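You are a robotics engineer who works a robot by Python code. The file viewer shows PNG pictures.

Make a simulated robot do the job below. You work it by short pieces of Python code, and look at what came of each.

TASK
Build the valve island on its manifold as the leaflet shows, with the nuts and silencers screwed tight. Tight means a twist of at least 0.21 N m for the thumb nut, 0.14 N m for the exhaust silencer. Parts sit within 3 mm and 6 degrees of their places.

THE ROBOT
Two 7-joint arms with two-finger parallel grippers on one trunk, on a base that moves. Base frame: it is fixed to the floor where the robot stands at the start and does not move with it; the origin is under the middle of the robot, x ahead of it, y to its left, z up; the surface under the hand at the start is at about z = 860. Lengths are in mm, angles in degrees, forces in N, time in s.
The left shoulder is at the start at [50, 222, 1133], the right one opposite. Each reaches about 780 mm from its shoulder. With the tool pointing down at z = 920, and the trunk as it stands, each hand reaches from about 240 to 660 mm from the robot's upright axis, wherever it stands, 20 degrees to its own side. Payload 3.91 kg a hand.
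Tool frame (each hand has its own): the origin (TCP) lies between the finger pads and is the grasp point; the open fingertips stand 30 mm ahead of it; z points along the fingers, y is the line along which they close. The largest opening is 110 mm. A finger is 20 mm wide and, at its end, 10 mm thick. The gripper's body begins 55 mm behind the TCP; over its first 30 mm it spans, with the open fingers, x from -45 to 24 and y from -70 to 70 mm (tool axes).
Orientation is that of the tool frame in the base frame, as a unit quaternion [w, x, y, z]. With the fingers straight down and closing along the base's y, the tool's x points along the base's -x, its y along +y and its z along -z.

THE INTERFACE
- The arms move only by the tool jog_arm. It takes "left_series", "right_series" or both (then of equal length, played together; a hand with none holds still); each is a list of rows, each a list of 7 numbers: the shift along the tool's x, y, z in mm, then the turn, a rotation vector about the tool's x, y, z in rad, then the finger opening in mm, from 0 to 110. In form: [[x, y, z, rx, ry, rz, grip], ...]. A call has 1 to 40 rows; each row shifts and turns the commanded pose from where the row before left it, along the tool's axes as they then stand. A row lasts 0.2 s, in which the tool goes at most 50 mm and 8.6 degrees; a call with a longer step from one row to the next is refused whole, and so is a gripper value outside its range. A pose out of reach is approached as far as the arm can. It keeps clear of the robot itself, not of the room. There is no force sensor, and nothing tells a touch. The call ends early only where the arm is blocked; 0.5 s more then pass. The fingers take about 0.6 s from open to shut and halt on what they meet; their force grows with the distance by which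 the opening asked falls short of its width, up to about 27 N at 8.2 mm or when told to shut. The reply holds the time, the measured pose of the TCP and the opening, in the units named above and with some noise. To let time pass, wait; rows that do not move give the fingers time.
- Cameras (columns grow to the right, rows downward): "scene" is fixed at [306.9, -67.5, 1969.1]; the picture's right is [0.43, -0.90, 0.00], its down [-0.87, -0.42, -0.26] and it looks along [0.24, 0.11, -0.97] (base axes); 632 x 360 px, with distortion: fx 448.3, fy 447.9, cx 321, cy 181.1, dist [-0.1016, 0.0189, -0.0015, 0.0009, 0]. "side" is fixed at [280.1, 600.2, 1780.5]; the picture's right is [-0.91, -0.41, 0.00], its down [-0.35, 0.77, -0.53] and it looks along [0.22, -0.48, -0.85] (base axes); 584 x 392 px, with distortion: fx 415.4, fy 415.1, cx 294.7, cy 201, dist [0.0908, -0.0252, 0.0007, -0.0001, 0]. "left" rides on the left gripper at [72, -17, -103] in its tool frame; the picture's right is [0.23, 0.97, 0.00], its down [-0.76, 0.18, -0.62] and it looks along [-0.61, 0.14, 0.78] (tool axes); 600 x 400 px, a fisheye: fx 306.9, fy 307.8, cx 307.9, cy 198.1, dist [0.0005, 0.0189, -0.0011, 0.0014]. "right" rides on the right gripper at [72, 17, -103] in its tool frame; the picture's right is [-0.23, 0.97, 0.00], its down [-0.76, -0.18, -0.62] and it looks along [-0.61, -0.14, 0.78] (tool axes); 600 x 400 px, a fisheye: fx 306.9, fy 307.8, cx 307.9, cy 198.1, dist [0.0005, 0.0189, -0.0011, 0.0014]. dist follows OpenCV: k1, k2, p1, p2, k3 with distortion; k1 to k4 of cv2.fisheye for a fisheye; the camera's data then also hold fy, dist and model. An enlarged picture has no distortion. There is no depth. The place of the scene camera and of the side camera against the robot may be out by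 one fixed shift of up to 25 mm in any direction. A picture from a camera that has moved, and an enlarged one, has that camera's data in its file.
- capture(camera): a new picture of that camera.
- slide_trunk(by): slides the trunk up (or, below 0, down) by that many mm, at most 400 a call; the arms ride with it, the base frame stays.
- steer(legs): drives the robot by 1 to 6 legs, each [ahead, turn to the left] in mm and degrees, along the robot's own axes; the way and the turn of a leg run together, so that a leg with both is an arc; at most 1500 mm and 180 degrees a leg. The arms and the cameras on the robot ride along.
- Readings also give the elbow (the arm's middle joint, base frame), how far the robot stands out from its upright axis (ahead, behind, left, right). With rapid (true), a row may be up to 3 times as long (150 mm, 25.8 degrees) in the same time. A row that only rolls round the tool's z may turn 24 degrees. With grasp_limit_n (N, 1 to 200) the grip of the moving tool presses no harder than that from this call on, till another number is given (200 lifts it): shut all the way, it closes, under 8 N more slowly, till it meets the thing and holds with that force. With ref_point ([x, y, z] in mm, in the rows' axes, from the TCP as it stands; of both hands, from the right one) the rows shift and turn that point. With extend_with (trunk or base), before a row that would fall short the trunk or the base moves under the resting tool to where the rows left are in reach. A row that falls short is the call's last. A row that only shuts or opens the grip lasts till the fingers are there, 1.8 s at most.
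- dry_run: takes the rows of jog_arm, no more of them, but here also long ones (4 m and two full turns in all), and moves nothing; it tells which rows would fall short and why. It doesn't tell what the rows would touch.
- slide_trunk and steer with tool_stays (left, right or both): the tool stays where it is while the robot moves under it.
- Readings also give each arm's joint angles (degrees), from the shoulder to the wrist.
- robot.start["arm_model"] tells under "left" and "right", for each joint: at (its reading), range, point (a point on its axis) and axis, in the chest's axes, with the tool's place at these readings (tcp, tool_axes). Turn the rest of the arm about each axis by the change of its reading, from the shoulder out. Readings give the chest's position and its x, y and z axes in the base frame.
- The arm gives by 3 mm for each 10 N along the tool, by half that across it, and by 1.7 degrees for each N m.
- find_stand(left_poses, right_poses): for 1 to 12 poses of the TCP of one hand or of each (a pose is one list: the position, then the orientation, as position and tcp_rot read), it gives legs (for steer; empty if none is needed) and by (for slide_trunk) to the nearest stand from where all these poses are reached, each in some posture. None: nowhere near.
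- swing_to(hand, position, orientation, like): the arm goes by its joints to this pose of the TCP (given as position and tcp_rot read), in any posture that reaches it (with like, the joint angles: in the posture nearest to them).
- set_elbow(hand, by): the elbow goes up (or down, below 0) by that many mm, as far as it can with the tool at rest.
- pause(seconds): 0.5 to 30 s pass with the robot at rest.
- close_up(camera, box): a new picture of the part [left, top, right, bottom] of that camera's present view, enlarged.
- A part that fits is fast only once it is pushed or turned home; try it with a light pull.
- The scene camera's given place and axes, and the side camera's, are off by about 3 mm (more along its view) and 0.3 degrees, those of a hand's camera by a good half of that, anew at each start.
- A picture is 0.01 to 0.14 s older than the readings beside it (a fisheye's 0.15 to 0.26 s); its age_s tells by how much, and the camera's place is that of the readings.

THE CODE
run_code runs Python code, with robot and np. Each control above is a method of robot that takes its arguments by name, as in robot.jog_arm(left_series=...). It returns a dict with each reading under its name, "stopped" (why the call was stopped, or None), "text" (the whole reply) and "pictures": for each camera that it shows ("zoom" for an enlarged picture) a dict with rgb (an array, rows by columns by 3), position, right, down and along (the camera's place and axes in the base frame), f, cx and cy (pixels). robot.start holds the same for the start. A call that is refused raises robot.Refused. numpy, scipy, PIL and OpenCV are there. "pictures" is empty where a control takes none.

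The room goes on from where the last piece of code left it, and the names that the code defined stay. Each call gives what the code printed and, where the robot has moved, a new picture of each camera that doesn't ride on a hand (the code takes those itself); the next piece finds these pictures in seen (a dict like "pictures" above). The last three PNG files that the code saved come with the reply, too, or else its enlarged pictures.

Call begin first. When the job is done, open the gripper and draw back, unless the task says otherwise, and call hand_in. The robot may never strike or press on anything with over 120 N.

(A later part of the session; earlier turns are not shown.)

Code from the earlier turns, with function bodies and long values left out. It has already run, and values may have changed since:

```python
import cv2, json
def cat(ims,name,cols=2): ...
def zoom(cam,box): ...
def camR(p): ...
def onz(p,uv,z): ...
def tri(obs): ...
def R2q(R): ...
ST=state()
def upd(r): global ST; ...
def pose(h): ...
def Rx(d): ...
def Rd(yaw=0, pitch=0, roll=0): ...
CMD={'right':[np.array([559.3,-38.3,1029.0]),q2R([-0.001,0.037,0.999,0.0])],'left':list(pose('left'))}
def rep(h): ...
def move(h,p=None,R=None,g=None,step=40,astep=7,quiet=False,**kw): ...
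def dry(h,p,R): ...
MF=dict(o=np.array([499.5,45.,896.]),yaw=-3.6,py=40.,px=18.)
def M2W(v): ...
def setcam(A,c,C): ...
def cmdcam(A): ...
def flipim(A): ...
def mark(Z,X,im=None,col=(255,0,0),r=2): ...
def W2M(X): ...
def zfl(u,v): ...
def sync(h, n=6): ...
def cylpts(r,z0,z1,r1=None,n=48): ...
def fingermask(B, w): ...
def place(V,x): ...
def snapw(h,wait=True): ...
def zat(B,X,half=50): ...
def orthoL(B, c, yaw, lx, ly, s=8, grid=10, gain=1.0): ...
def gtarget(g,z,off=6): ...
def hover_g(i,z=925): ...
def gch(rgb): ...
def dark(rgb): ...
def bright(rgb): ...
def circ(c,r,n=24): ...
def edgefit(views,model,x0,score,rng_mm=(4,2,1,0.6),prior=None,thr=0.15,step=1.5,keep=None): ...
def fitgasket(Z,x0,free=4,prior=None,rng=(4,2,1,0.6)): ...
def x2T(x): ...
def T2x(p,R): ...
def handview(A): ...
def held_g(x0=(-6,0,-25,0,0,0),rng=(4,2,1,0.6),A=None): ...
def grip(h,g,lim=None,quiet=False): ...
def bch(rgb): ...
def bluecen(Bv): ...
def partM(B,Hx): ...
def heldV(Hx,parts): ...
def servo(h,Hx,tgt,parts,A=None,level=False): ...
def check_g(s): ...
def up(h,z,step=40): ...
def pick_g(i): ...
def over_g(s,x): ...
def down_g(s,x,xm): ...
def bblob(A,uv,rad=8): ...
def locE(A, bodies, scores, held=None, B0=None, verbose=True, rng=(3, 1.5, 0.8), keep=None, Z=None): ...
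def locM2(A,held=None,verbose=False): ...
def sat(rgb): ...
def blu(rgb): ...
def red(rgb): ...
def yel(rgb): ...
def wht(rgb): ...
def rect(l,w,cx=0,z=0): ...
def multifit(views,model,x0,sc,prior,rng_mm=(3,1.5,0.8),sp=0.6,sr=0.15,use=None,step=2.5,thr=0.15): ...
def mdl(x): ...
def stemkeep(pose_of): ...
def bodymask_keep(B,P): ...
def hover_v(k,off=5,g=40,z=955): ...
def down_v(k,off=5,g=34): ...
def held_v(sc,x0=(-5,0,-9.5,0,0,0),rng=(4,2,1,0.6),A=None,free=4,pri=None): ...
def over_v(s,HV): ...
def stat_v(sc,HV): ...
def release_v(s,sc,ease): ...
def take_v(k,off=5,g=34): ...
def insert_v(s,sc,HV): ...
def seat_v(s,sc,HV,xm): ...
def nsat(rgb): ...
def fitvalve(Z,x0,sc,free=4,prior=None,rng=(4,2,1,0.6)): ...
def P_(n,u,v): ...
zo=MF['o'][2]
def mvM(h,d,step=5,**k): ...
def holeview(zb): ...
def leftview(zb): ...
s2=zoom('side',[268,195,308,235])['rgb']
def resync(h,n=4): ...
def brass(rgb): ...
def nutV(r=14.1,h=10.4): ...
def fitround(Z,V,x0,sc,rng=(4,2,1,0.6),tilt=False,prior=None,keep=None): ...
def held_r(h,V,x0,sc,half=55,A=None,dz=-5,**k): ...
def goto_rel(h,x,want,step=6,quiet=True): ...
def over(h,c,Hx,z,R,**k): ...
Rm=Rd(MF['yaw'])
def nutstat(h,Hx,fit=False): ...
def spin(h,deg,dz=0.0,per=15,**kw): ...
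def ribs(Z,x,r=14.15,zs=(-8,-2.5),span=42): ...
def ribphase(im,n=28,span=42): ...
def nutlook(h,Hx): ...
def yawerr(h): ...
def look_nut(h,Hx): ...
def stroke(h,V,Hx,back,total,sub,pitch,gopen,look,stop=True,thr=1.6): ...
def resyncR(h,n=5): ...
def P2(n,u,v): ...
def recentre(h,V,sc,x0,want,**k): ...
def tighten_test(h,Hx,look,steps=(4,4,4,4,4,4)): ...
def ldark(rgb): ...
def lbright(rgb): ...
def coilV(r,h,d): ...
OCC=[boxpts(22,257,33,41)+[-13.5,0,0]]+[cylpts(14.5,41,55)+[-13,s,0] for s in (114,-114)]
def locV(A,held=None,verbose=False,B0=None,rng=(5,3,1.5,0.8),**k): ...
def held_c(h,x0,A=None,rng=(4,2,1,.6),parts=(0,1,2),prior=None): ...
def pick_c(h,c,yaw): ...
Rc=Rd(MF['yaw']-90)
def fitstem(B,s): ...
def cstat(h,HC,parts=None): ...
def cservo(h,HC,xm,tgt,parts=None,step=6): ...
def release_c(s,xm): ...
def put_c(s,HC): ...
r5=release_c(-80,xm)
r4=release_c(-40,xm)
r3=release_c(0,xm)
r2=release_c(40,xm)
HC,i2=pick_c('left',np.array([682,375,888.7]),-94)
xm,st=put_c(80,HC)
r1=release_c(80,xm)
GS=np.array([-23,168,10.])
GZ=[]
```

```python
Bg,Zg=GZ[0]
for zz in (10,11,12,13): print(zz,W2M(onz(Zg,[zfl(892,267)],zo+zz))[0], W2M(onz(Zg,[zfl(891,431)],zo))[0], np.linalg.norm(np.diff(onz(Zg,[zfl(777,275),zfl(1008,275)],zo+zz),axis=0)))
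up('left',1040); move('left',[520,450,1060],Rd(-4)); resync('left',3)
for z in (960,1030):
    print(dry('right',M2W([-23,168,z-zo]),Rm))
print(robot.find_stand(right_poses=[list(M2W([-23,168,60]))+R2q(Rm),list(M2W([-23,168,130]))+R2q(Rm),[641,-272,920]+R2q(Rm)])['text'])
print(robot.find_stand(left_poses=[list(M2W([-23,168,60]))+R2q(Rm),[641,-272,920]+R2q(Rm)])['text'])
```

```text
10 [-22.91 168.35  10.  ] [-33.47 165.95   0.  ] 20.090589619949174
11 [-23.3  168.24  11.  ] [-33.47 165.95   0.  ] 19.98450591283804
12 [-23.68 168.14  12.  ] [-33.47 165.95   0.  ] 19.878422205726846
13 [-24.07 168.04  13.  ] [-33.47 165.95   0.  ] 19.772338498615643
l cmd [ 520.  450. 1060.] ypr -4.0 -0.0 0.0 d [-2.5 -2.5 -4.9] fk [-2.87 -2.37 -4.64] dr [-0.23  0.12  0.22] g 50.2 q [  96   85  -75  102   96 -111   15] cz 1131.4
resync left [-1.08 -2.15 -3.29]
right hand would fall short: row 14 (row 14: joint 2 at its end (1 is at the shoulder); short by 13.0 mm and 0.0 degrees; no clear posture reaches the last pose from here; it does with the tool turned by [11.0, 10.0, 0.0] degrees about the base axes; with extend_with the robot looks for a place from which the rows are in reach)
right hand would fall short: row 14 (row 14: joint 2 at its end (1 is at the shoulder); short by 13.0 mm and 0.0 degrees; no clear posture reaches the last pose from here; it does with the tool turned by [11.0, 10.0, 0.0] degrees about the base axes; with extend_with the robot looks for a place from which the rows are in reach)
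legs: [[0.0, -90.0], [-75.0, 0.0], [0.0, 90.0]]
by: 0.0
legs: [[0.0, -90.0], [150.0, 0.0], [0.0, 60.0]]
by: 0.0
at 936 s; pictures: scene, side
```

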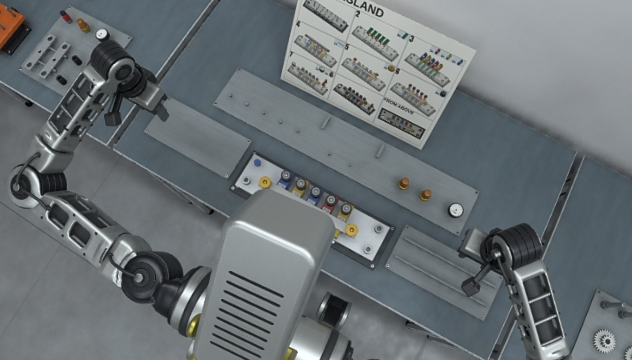

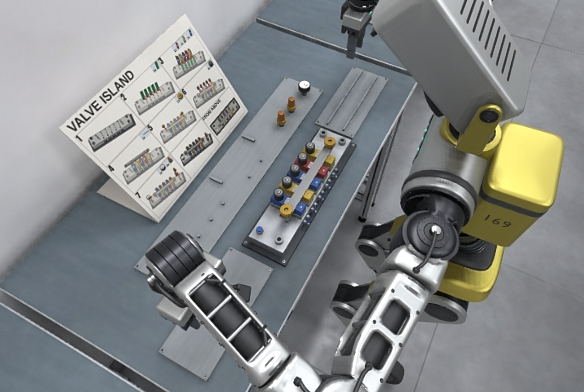

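```python
GSOCK=np.array([-23.6,168.15,11.5])
r=upd(robot.steer(legs=[[0,10]])); upd(robot.pause(seconds=2)); print(ST['robot x, y, heading'],ST['chest position'])
CMD['right']=list(pose('right')); CMD['left']=list(pose('left'))
move('right',[500,-200,1030],Rm,g=50); sync('right',8)
print(dry('right',M2W([-23,168,60]),Rm)); print(dry('right',M2W([-23,168,130]),Rm))
SZ=[]
for P,yw in (([0,-168,95],0),([0,-175,95],-90),([-15,-168,95],80)):
    move('right',M2W(np.array(P)+[0,0,10]),Rd(MF['yaw']+yw),quiet=True); move('right',M2W(np.array(P)+[0,0,3]),quiet=True); move('right',M2W(P),g=100); A=snapw('right')
    B=locV(A,None,True) if yw==0 else cmdcam(A); SZ.append((B,[zat(B,M2W([sx,-168,7]),35) for sx in (-27,27)]))
cat([cv2.convertScaleAbs(mark(z,M2W([[-27,-168,11.5],[27,-168,11.5]]))[::-1,::-1],alpha=1.2) for i in (0,1) for B,zz in SZ for z in [zz[i]]],'a.png',3)
```

```text
[161.9, 0.6, 9.9] [160.0, -0.2, 1131.4]
r cmd [ 500. -200. 1030.] ypr -3.6 -0.0 0.0 d [-1.4  0.2  1. ] fk [-2.13 -0.24  0.11] dr [ 0.11 -0.12 -0.18] g 50.2 q [  97   72  -76  134  -74  103 -102] cz 1131.4
sync right [-1.05 -0.15  0.54] [-0.06  0.03 -0.01]
every row is in reach
every row is in reach
r cmd [ 489.91 -120.35  992.08] ypr -3.6 -0.0 0.0 d [ 0.69  0.95 -0.28] fk [0.65 0.86 0.42] dr [ 0.   -0.   -0.07] g 100.0 q [ 94  55 -82 134 -80  96 -86] cz 1130.4
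locV [ 1.23  1.59 -1.32 -0.06 -0.03 -0.02] 178 0.133
r cmd [ 489.47 -127.34  992.08] ypr -93.6 -0.0 0.0 d [ 0.43 -0.16  0.22] fk [1.5  0.34 1.45] dr [-0.   -0.    0.28] g 100.0 q [ 98  57 -86 135 -80  94   2] cz 1132.8
r cmd [ 474.94 -119.41  992.08] ypr 76.4 -0.0 0.0 d [1.46 0.41 1.22] fk [1.84 0.51 1.72] dr [ 0.32 -0.04 -0.04] g 100.0 q [  90   55  -77  138  -81   98 -163] cz 1132.8
at 959 s; pictures: scene, side, a.png
```

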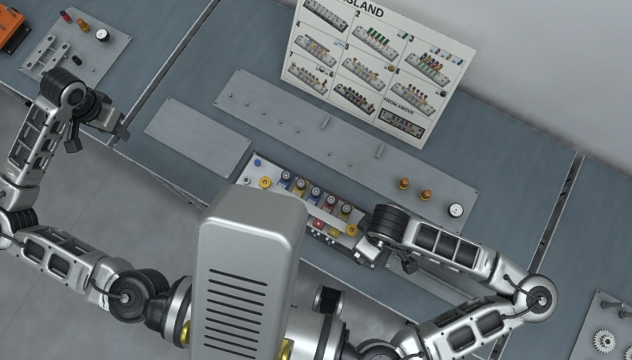

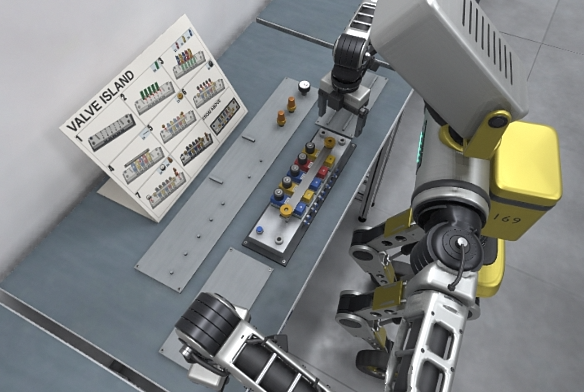

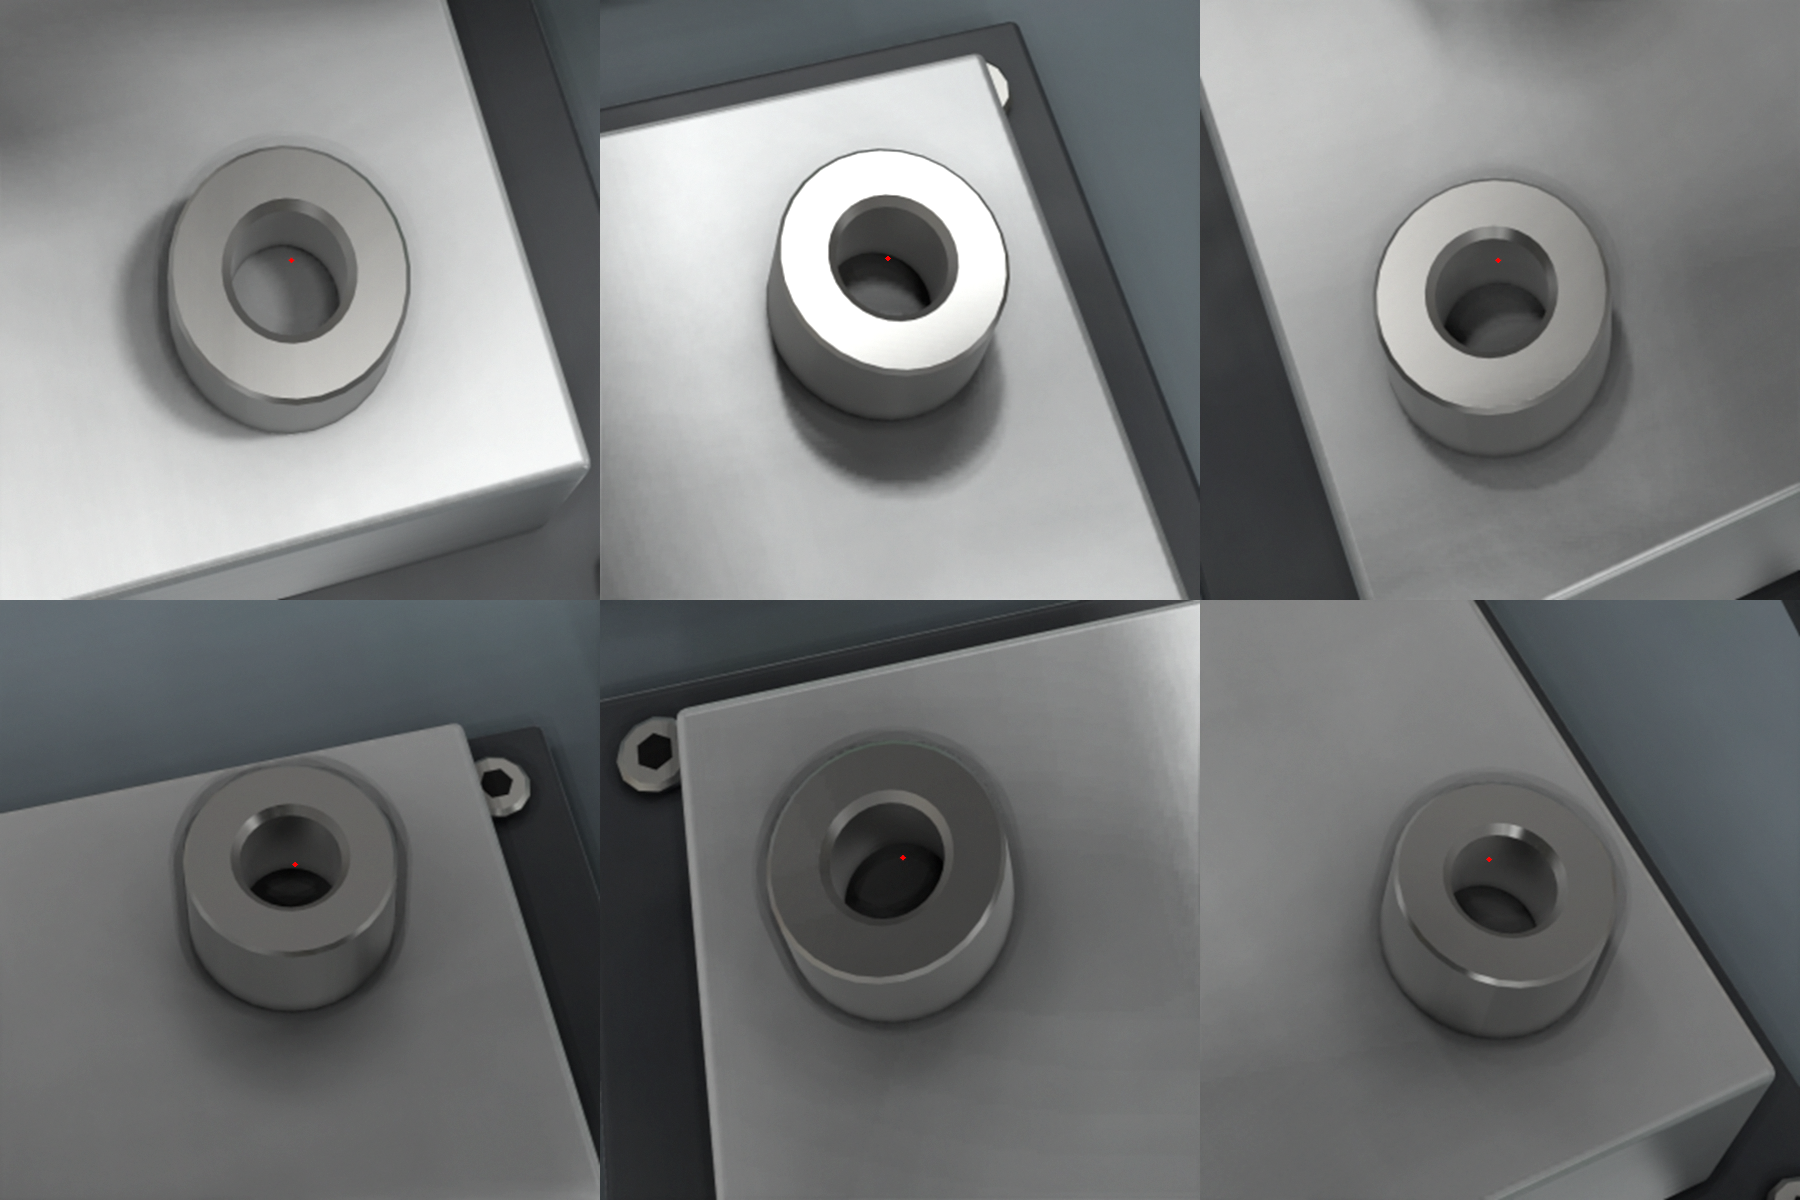

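```python
uv=[[(289,270),(893,258),(1491,292)],[(290,858),(886,857),(1505,880)]]
SOCKc=[];SOCKv=[]
for i in (0,1):
    B0=cmdcam(SZ[0][0]); z0=setcam(SZ[0][1][i],B0['position'],camR(B0))
    c,res=tri([(z,zfl(*u)) for z,u in zip([z0,SZ[1][1][i],SZ[2][1][i]],uv[i])]); SOCKc.append(c); v=W2M(onz(SZ[0][1][i],[zfl(*uv[i][0])],zo+10.5))[0]; SOCKv.append(v); print(W2M(c),res,v)
G0=np.array([641.4,-272,903.]); GV_=[]
up('right',1020)
for P,yw in (([641,-245,985],-94),([612,-272,985],-4),([641,-272,960],-4)):
    move('right',np.r_[P[:2],1000],Rd(yw),g=70,quiet=True); move('right',np.array(P)+[0,0,3],quiet=True); move('right',P); B=cmdcam(snapw('right')); GV_.append(zat(B,G0-[0,0,10],55))
cat([cv2.convertScaleAbs(flipim(z),alpha=1.3) for z in GV_],'a.png',3)
```

```text
[ -28.12 -169.3     8.47] [0.44 0.36 0.12] [ -27.49 -167.75   10.5 ]
[  28.49 -169.46    8.79] [0.27 0.18 0.13] [  28.24 -167.82   10.5 ]
r cmd [ 641. -245.  985.] ypr -94.0 -0.0 0.0 d [ 0.9  0.7 -0.2] fk [ 1.46 -0.57  0.75] dr [0.33 0.15 0.19] g 70.0 q [ 93  65 -86 102 -87  97 -39] cz 1130.9
r cmd [ 612. -272.  985.] ypr -4.0 -0.0 0.0 d [0.7 1.2 1.1] fk [1.   0.25 1.58] dr [ 0.46  0.1  -0.24] g 70.0 q [  91   73  -83  109  -87   97 -129] cz 1133.2
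r cmd [ 641. -272.  960.] ypr -4.0 -0.0 0.0 d [ 0.  -0.8  1.7] fk [ 1.23 -0.13  1.82] dr [ 0.46  0.1  -0.24] g 70.0 q [  87   69  -83  102  -90   94 -133] cz 1133.2
at 976 s; pictures: scene, side, a.png
```

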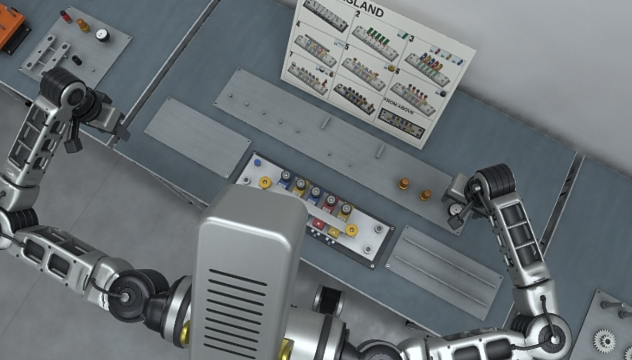

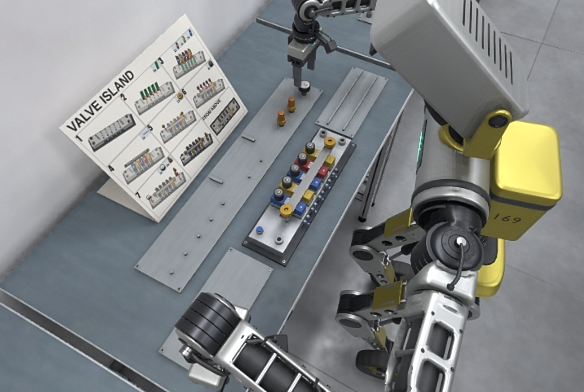

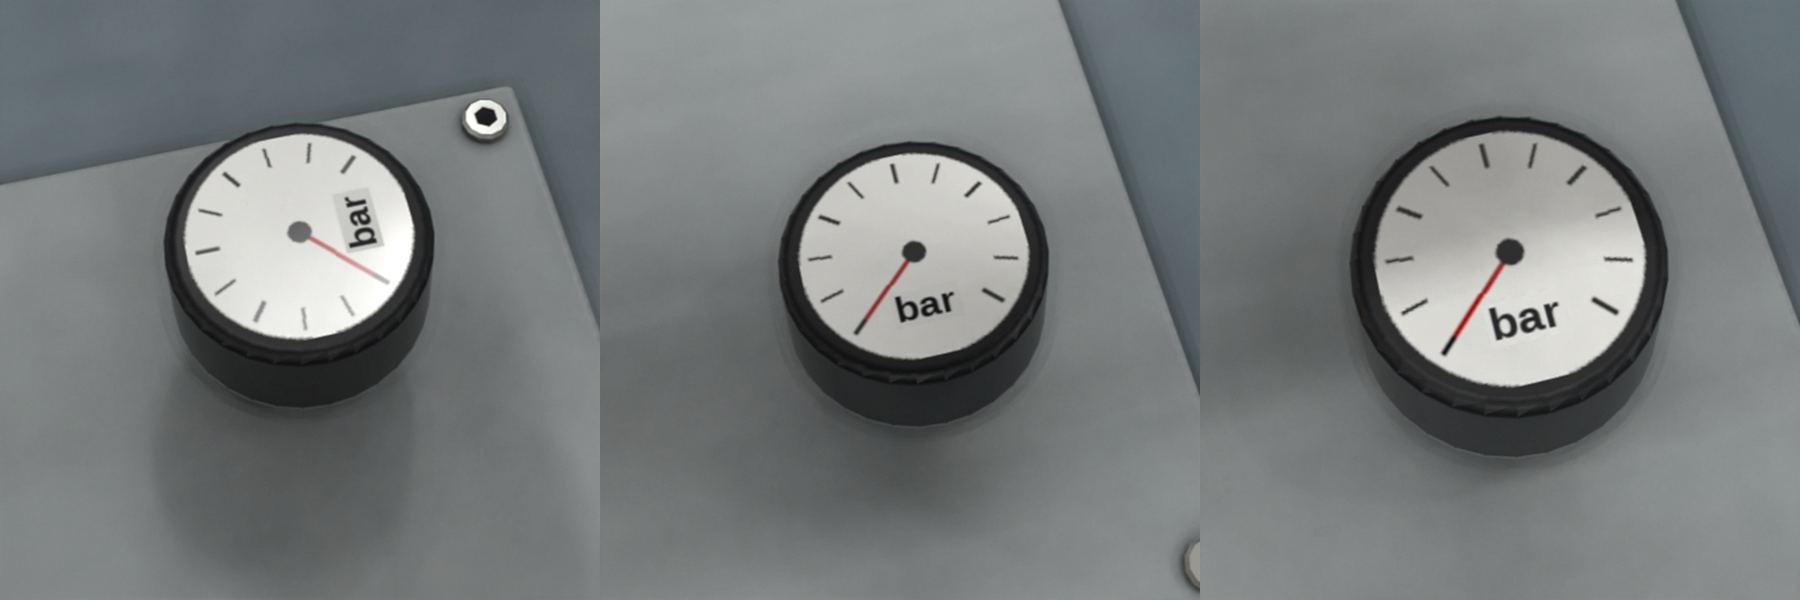

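```python
c,res=tri([(GV_[0],zfl(299,232)),(GV_[1],zfl(914,251)),(GV_[2],zfl(1509,251))]); print(c,res)
for Z,a,b in ((GV_[0],(389,282),(354,156)),(GV_[1],(856,334),(1004,300)),(GV_[2],(1444,354),(1618,313))):
    P=onz(Z,[zfl(*a),zfl(*b)],c[2]); d=P[0]-P[1]; print('dial yaw',np.degrees(np.arctan2(d[1],d[0]))-90,np.linalg.norm(d))
def gaugeV(r,h): return np.r_[cylpts(r,-h,-1.0),circ([0,0,0],r-0.8,48)]
for Z in GV_:
    x,info=edgefit([Z],lambda x:[gaugeV(x[2],x[3])+[x[0],x[1],c[2]],circ([x[0],x[1],c[2]],x[4],48)],[c[0],c[1],18,14,15.5],[ldark,lbright],(3,2,1,.6),step=1.0); print(x,info['n'],info['med'])
cat([orthoL(GV_[2],onz(GV_[2],[zfl(1509,251)],c[2])[0],MF['yaw'],28,22,12,5,1.3),zoom('side',[290,72,320,102])['rgb']],'a.png')
```

```text
[ 640.41 -273.73  902.25] [0.5  0.17 0.6 ]
dial yaw -3.6917419537277425 19.578661841564394
dial yaw -2.9649673386493873 19.595959158151828
dial yaw -3.4864821139743043 19.517822193519244
[ 640.66 -274.24   17.88   15.3    15.34] 218 0.06815053960750297
[ 640.25 -273.78   17.85   14.77   15.28] 168 0.04948572494986605
[ 640.02 -273.15   17.81   14.71   15.25] 168 0.06179564527070079
at 976 s; pictures: a.png
```

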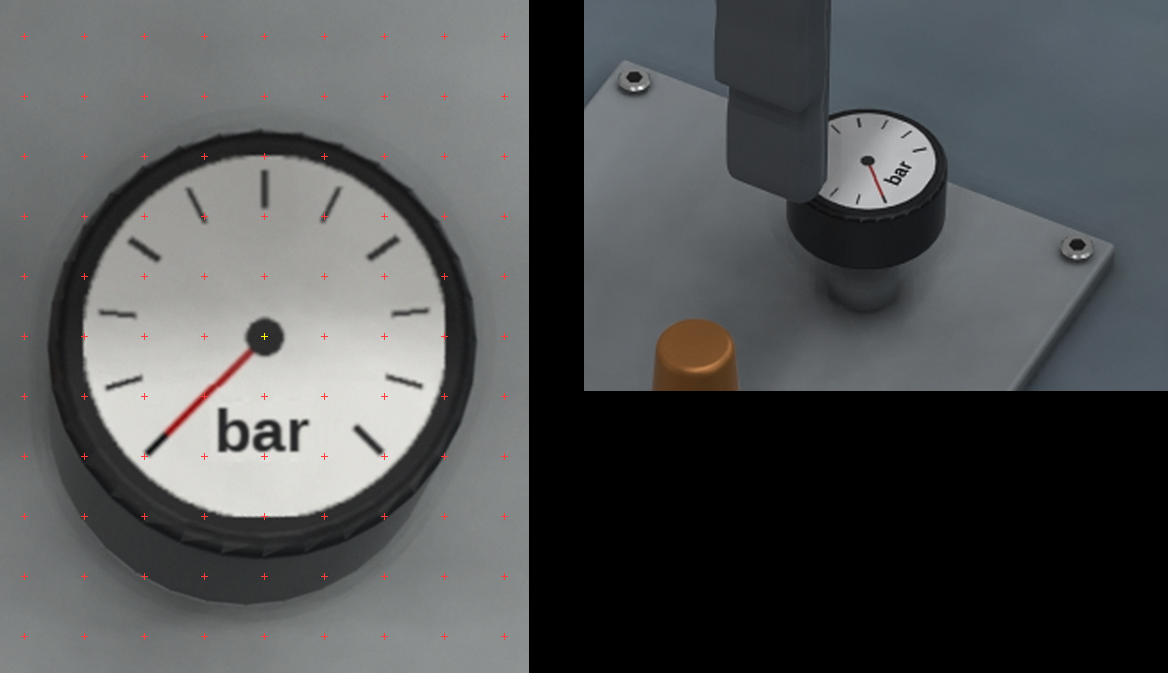

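```python
GAU=[gaugeV(17.82,14.75),circ([0,0,0],15.26,48)]; GAUALL=[cylpts(18,-15,0)]
def held_gauge(x0,A=None,rng=(3,2,1,.6),prior=None,parts=(0,1)):
    A=A or snapw('right'); H=handview(A); Z=zat(H,np.array(x0[:3],float)+[0,0,-5],70)
    x,info=edgefit([Z],lambda y:[GAU[i]+y for i in parts],np.array(x0[:3],float),[[ldark,lbright][i] for i in parts],rng,prior=prior,step=1.0); info['Z']=Z
    print('gauge in hand',x,info['n'],round(info['med'],3)); return x,info,A
move('right',np.r_[c[:2],c[2]+38],Rd(-3.5),g=48,quiet=True); move('right',np.r_[c[:2],c[2]+35],quiet=True)
x,i1,A=held_gauge([0,0,-35]); goto_rel('right',x,[0,0.15,-20.5]); x,i1,A=held_gauge([0,0,-20.5]); goto_rel('right',x,[0,0.15,-16.5]); x,i1,A=held_gauge([0,0,-16.5])
assert np.abs(x[:2]).max()<1.2
grip('right',0,200); z0=CMD['right'][0][2]; up('right',z0+5,2); rep('right'); up('right',z0+30,4); rep('right')
HGa,i2,A=held_gauge(x,rng=(1.5,1,.6),parts=(1,),prior=[1,1,.15]); cat([i2['ims'][0],zoom('side',[288,66,324,102])['rgb']],'a.png')
```

```text
gauge in hand [  0.9    0.11 -34.65] 166 0.05
gauge in hand [ -0.71   0.28 -21.18] 159 0.039
gauge in hand [ -0.2   -0.61 -16.53] 154 0.032
grip 34.8
r cmd [ 640.6  -273.65  923.42] ypr -3.5 -0.0 0.0 d [-1.    1.15  0.08] fk [0.18 0.23 1.66] dr [ 0.35  0.1  -0.28] g 34.8 q [  83   69  -85  103  -92   89 -133] cz 1133.2
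r cmd [ 640.6  -273.65  948.42] ypr -3.5 -0.0 0.0 d [-0.2   0.35  0.68] fk [ 0.21 -0.9   0.67] dr [ 0.35  0.1  -0.17] g 34.8 q [  86   70  -84  103  -91   92 -133] cz 1133.2
gauge in hand [ -0.21   0.25 -16.45] 41 0.027
at 984 s; pictures: scene, side, a.png
```

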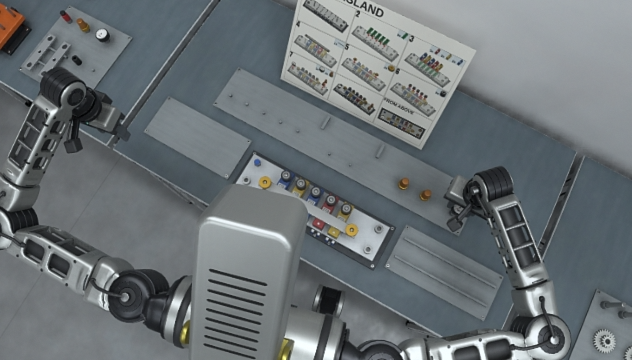

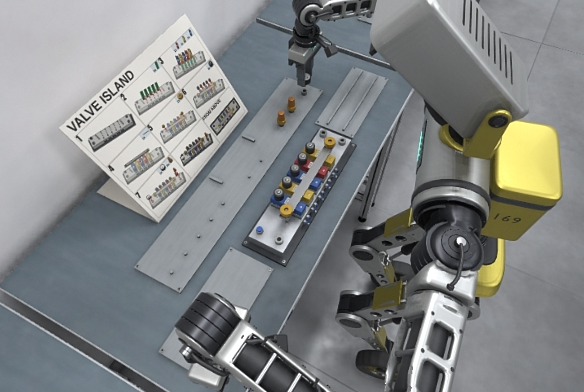

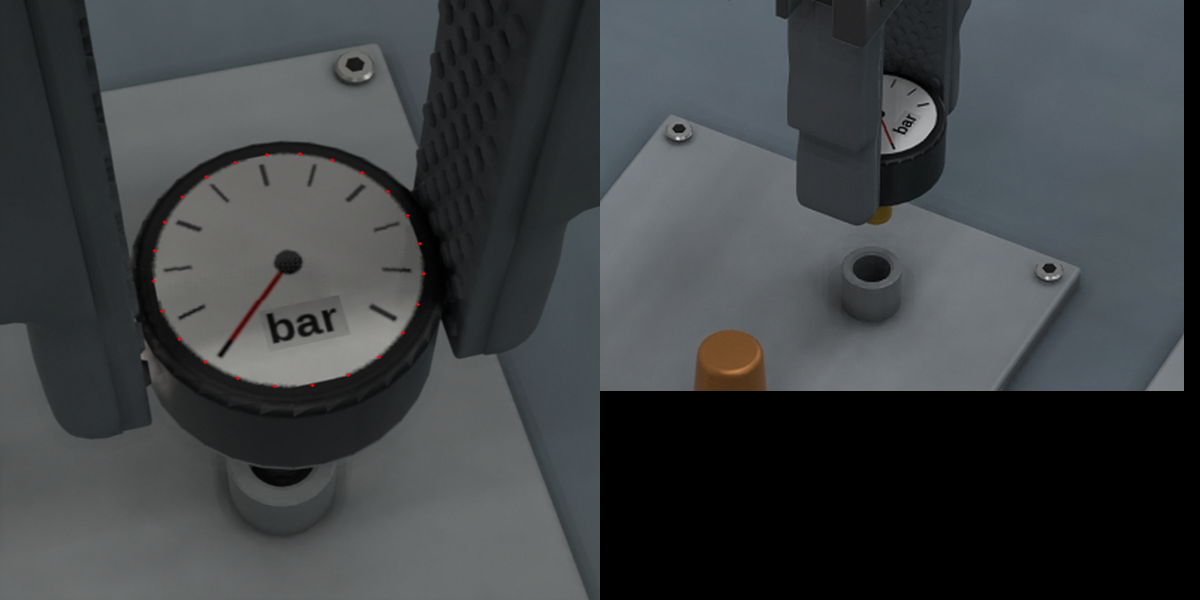

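```python
up('right',1035); move('right',M2W([0,168,138]),Rm,step=30); move('right',M2W([0,168,84]),step=15,quiet=True); move('right',M2W([0,168,80]))
A=snapw('right'); B=locV(A,[GAUALL[0]+HGa],True); Z=zat(B,M2W([-23,168,7]),35)
cat(B['info']['ims']+[cv2.convertScaleAbs(mark(Z,M2W([[-23.3,168.15,10]]))[::-1,::-1],alpha=1.3),zoom('side',[260,215,305,260])['rgb']],'a.png',3)
```

```text
r cmd [ 511.02  214.98 1035.08] ypr -3.6 -0.0 0.0 d [0.38 1.72 1.12] fk [-0.44  0.86  1.47] dr [ 0.35  0.1  -0.07] g 34.8 q [102 -14 -84  68 -81  97 -83] cz 1129.7
r cmd [511.02 214.98 977.08] ypr -3.6 -0.0 0.0 d [1.28 0.32 2.32] fk [ 0.58 -0.73  3.1 ] dr [ 0.35  0.1  -0.07] g 34.8 q [ 96 -13 -89  71 -84  91 -82] cz 1129.7
locV [-0.03  0.45  2.05  0.14 -0.02  0.02] 217 0.154
at 991 s; pictures: scene, side, a.png
```

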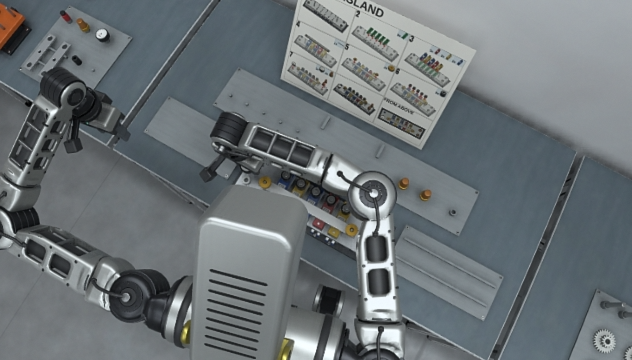

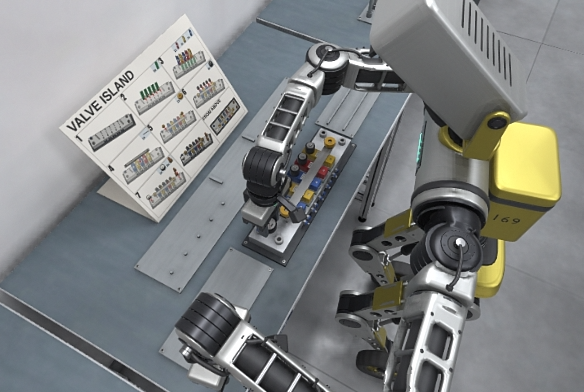

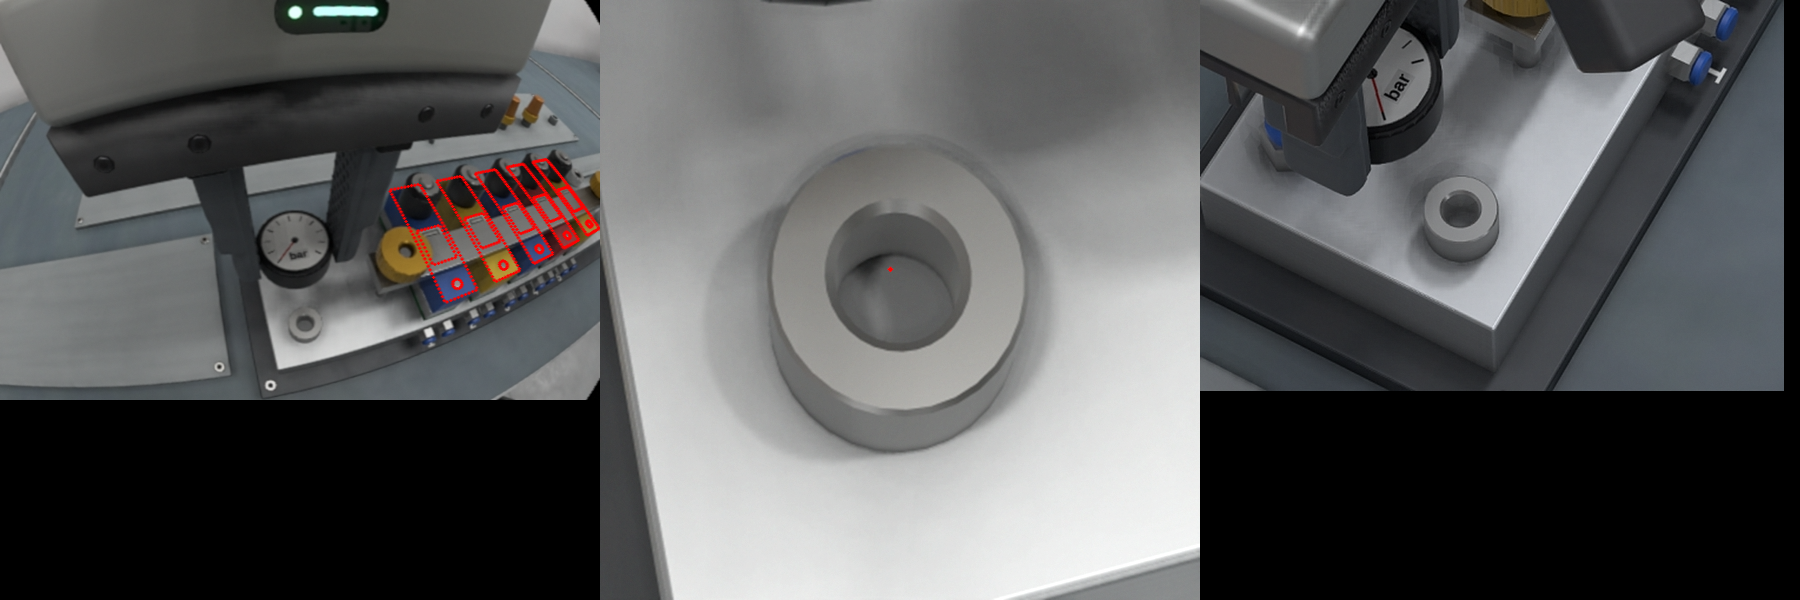

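```python
for zz in (10,11.5): print(W2M(onz(Z,[zfl(898,274)],zo+zz))[0])
print(W2M(onz(Z,[zfl(897,452)],zo))[0])
TG=list(W2M(onz(Z,[zfl(898,274)],zo+10.8))[0][:2])
xm,A,B=cstat('right',HGa,GAUALL)
xm,A,B=cservo('right',HGa,xm,TG+[58],GAUALL); xm,A,B=cservo('right',HGa,xm,TG+[52],GAUALL); xm,A,B=cservo('right',HGa,xm,TG+[48],GAUALL); s1=zoom('side',[260,215,305,260])['rgb']
assert np.hypot(*(xm[:2]-TG))<1
xm,A,B=cservo('right',HGa,xm,TG+[45],GAUALL,step=1.5); xm,A,B=cservo('right',HGa,xm,TG+[42],GAUALL,step=1.5); s2=zoom('side',[260,215,305,260])['rgb']
x,i2,A=held_gauge(HGa,A=A,rng=(1.5,1,.6),parts=(1,)); cat([s1,s2,i2['ims'][0]],'a.png',3)
```

```text
[-23.8  167.65  10.  ]
[-24.21 167.8   11.5 ]
[-33.82 170.     0.  ]
  part [ -0.31 168.77  65.65] tcp vis-cmd [-0.07  0.48  2.1 ] read dz 2.3 218 0.14
  part [-23.43 167.1   56.52] tcp vis-cmd [ 0.47 -0.16  0.62] read dz 2.1 184 0.16
  part [-23.98 167.95  52.13] tcp vis-cmd [0.53 0.06 0.75] read dz 2.2 185 0.17
  part [-25.26 167.43  48.42] tcp vis-cmd [-0.73 -0.17  1.17] read dz 2.9 176 0.15
Traceback (most recent call last):
  File "code118", line 6, in <module>
    assert np.hypot(*(xm[:2]-TG))<1
           ^^^^^^^^^^^^^^^^^^^^^^^^
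AssertionError
at 996 s; pictures: scene, side, 2147_zoom.png
```

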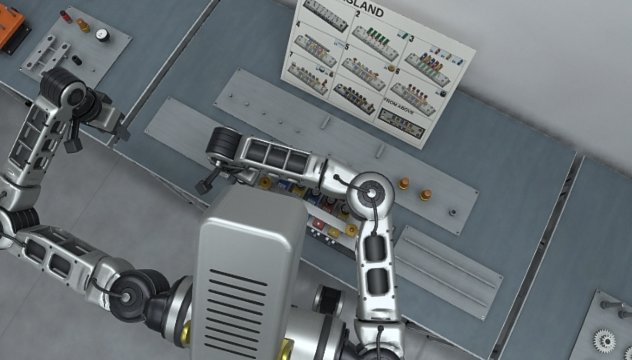

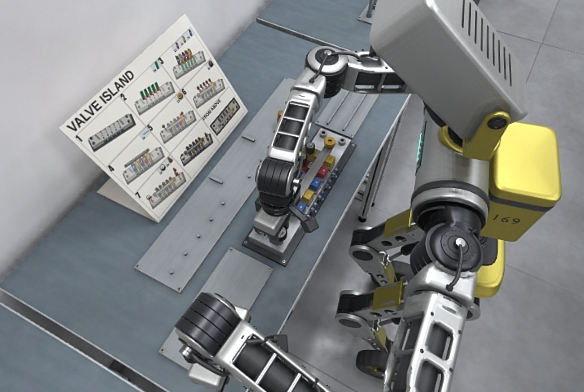

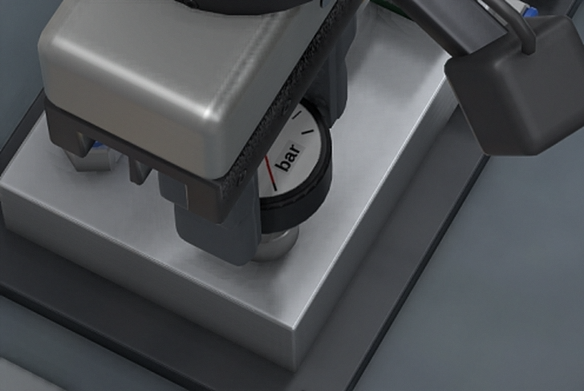

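```python
print(xm,TG,HGa)
xm,A,B=cservo('right',HGa,xm,np.r_[TG,45.5],GAUALL,step=1.5)
Zs=zoom('side',[260,215,305,260])
cat([A['rgb'],Zs['rgb']],'a.png')
```

```text
[-25.26 167.43  48.42] [np.float64(-24.019186599769085), np.float64(167.73060971569015)] [ -0.21   0.25 -16.45]
  part [-23.1  167.48  44.67] tcp vis-cmd [ 0.17 -0.48  0.34] read dz 1.5 181 0.18
at 997 s; pictures: scene, side, a.png
```

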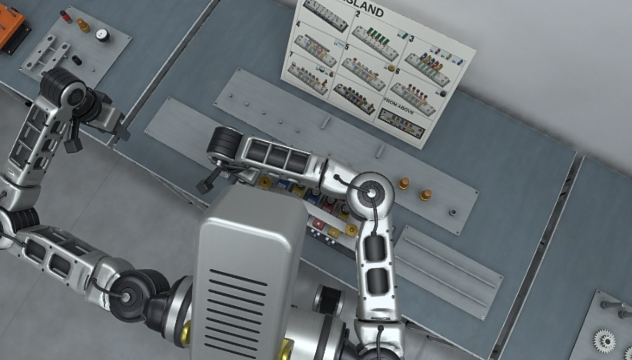

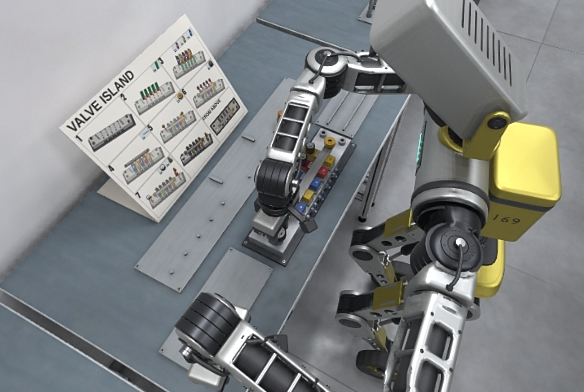

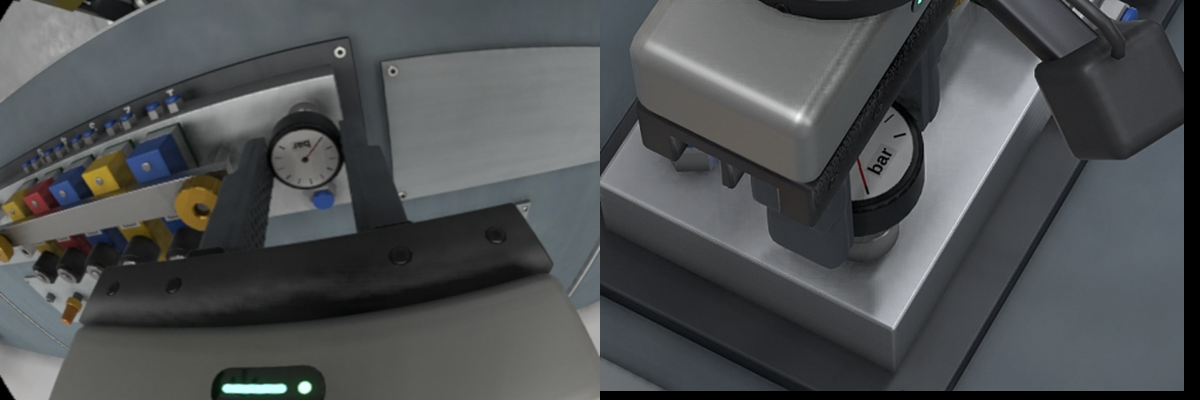

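```python
xm,A,B=cservo('right',HGa,xm,np.r_[TG[0]+0.3,TG[1],42],GAUALL,step=1.5)
x,info,_=held_gauge(HGa,A)
xm,A,B=cservo('right',HGa,xm,np.r_[TG,39],GAUALL,step=1.5)
x,info,_=held_gauge(HGa,A)
Zs=zoom('side',[260,215,305,260])
cat([zat(handview(A),np.array([0,0,-35.]),60)['rgb'],Zs['rgb']],'a.png')
```

```text
part [-23.64 167.92  43.44] tcp vis-cmd [ 0.26 -0.28  1.78] read dz 3.3 180 0.17
gauge in hand [ -0.27   0.26 -16.43] 104 0.041
  part [-24.03 168.    39.3 ] tcp vis-cmd [ 0.26 -0.01  2.08] read dz 3.0 178 0.21
gauge in hand [ -0.25   0.25 -16.47] 105 0.048
at 1000 s; pictures: scene, side, a.png
```

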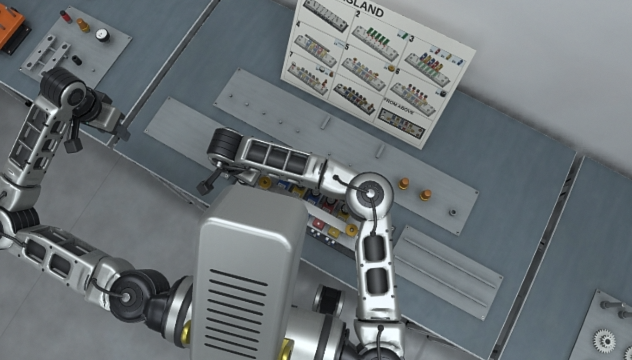

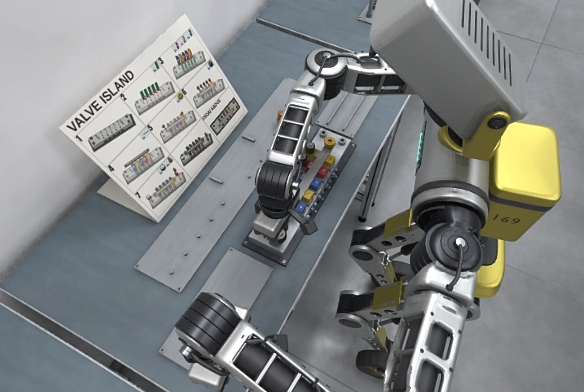

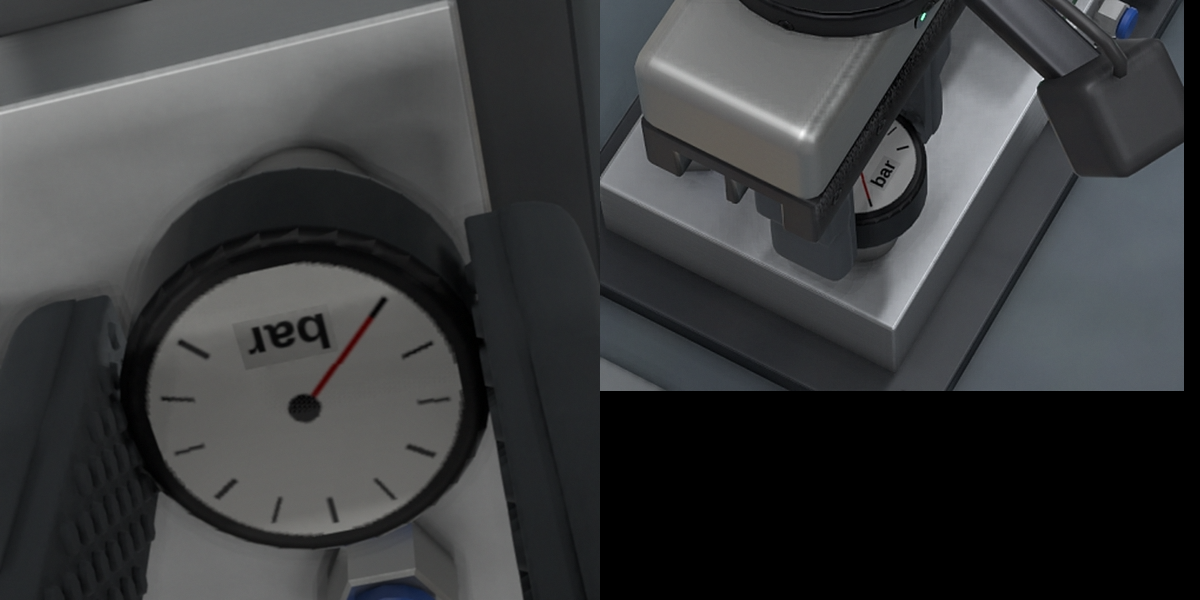

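```python
for k in range(4):
    mvM('right',[0,0,-2],1.0,quiet=True); xm,A,B=cstat('right',HGa,GAUALL); x,info,_=held_gauge(HGa,A)
    if abs(x[2]-HGa[2])>0.5: break
Zs=zoom('side',[260,215,305,260])
cat([zat(handview(A),np.array([0,0,-35.]),60)['rgb'],Zs['rgb']],'a.png')
```

```text
part [-24.09 167.94  36.71] tcp vis-cmd [ 0.2  -0.07  1.5 ] read dz 1.5 173 0.2
gauge in hand [ -0.23   0.24 -16.49] 105 0.043
  part [-23.83 167.32  33.99] tcp vis-cmd [ 0.42 -0.71  0.77] read dz 2.4 168 0.18
gauge in hand [ -0.23   0.25 -16.48] 105 0.039
  part [-23.67 166.98  34.13] tcp vis-cmd [ 0.56 -1.06  2.92] read dz 4.7 168 0.16
gauge in hand [ -0.22   0.25 -16.5 ] 105 0.038
  part [-23.63 167.03  34.26] tcp vis-cmd [ 0.6  -1.01  5.05] read dz 6.7 170 0.2
gauge in hand [ -0.22   0.24 -16.5 ] 105 0.04
at 1004 s; pictures: scene, side, a.png
```

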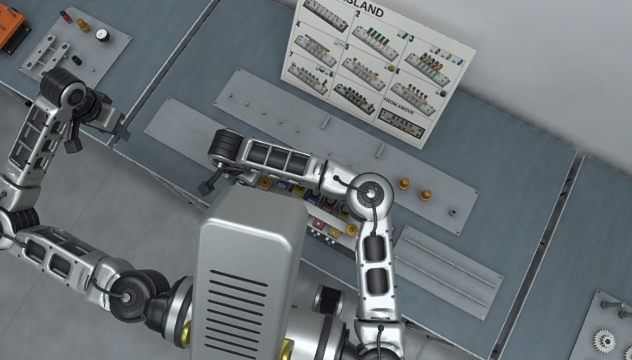

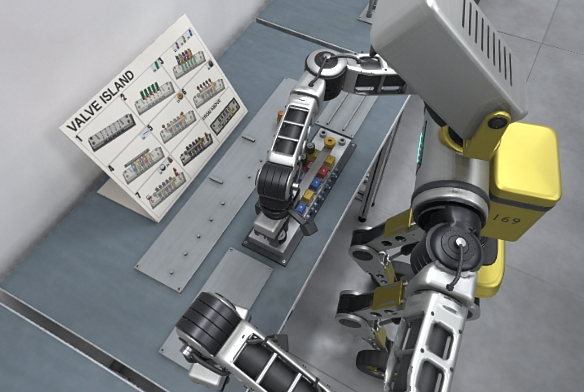

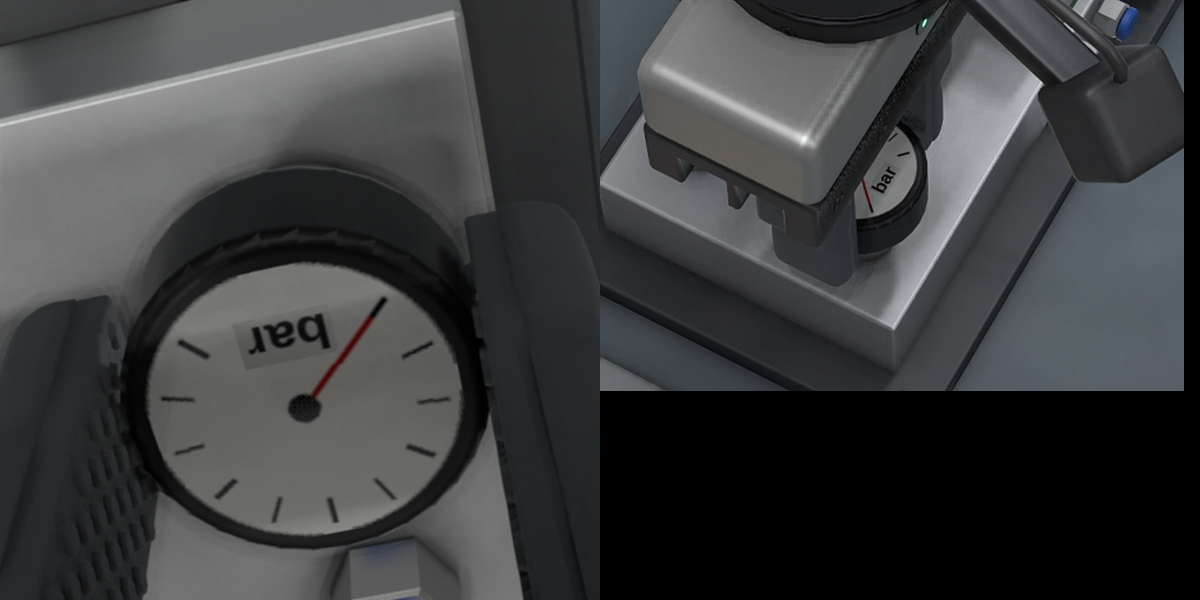

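```python
for k in range(3):
    mvM('right',[0,0,-1.5],1.0,quiet=True); xm,A,B=cstat('right',HGa,GAUALL); x,info,_=held_gauge(HGa,A)
    if abs(x[2]-HGa[2])>0.5: break
```

```text
part [-28.68 179.69  32.75] tcp vis-cmd [-3.63 11.98  5.03] read dz 8.2 96 0.54
gauge in hand [ -0.22   0.24 -16.5 ] 105 0.041
  part [-28.72 179.78  32.76] tcp vis-cmd [-3.67 12.07  6.54] read dz 9.7 90 0.47
gauge in hand [ -0.22   0.23 -16.49] 105 0.041
  part [-28.61 179.81  32.71] tcp vis-cmd [-3.55 12.08  7.99] read dz 11.2 92 0.48
gauge in hand [ -0.22   0.23 -16.5 ] 105 0.044
at 1008 s; pictures: scene, side, 2187_zoom.png, 2191_zoom.png, 2195_zoom.png
```

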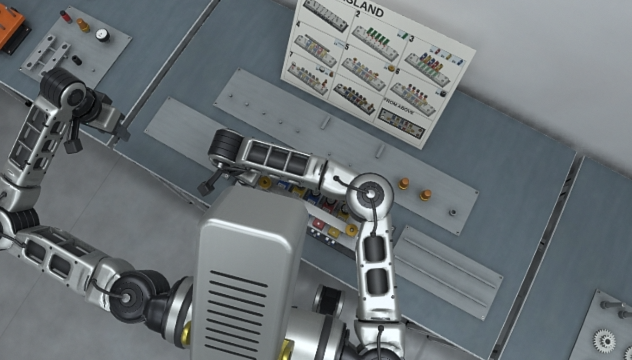

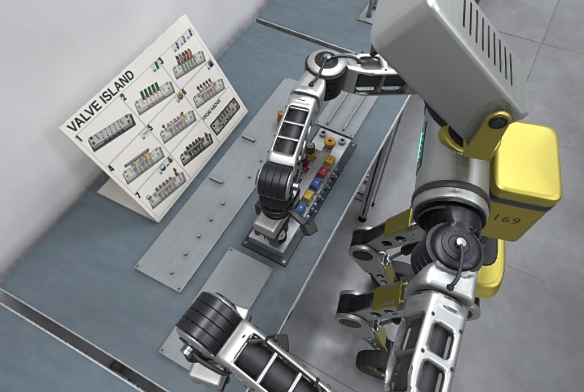

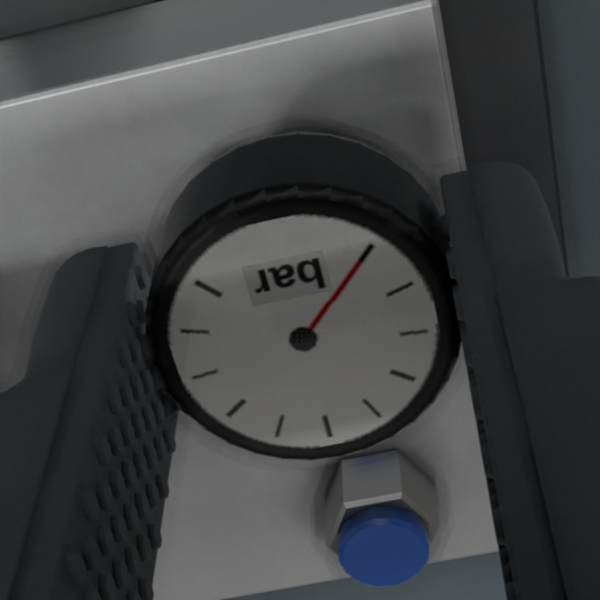

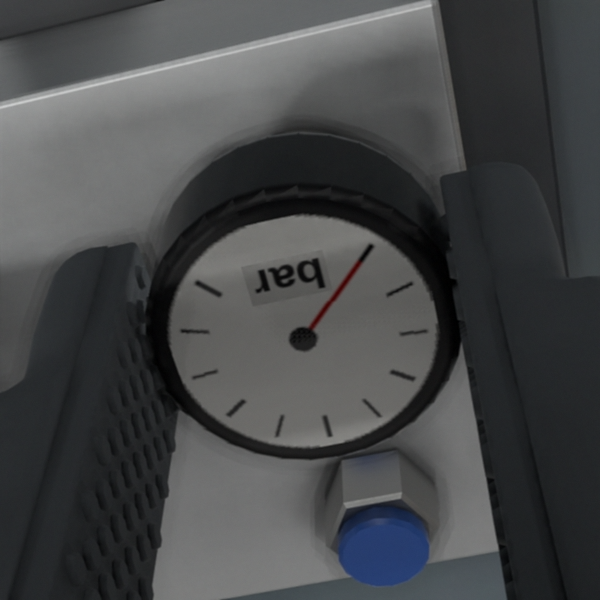

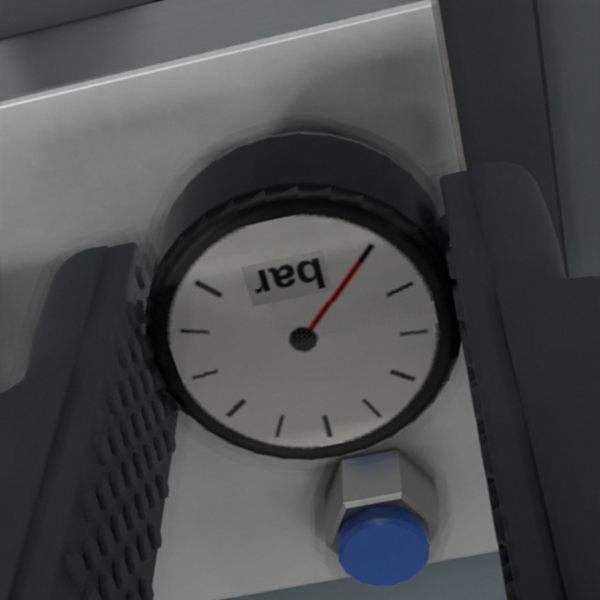

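```python
mvM('right',[0,0,6.5],1.5,quiet=True); xm,A,B=cstat('right',HGa,GAUALL)
for k in range(3):
    mvM('right',[0,0,1.7],1.0,quiet=True); xm,A,B=cstat('right',HGa,GAUALL); x,info,_=held_gauge(HGa,A)
Zs=zoom('side',[260,215,305,260])
cat([zat(handview(A),np.array([0,0,-35.]),60)['rgb'],Zs['rgb']],'a.png')
```

```text
part [-23.63 167.01  34.27] tcp vis-cmd [ 0.61 -1.03  3.05] read dz 4.7 167 0.2
  part [-23.7  167.23  34.51] tcp vis-cmd [ 0.55 -0.81  1.59] read dz 3.0 165 0.17
gauge in hand [ -0.21   0.24 -16.49] 105 0.042
  part [-23.72 167.34  34.64] tcp vis-cmd [ 0.54 -0.7   0.02] read dz 1.3 168 0.2
gauge in hand [ -0.22   0.23 -16.48] 105 0.043
  part [-23.84 167.54  34.86] tcp vis-cmd [ 0.43 -0.5  -1.45] read dz -0.4 173 0.18
gauge in hand [ -0.23   0.23 -16.47] 105 0.042
at 1013 s; pictures: scene, side, a.png
```

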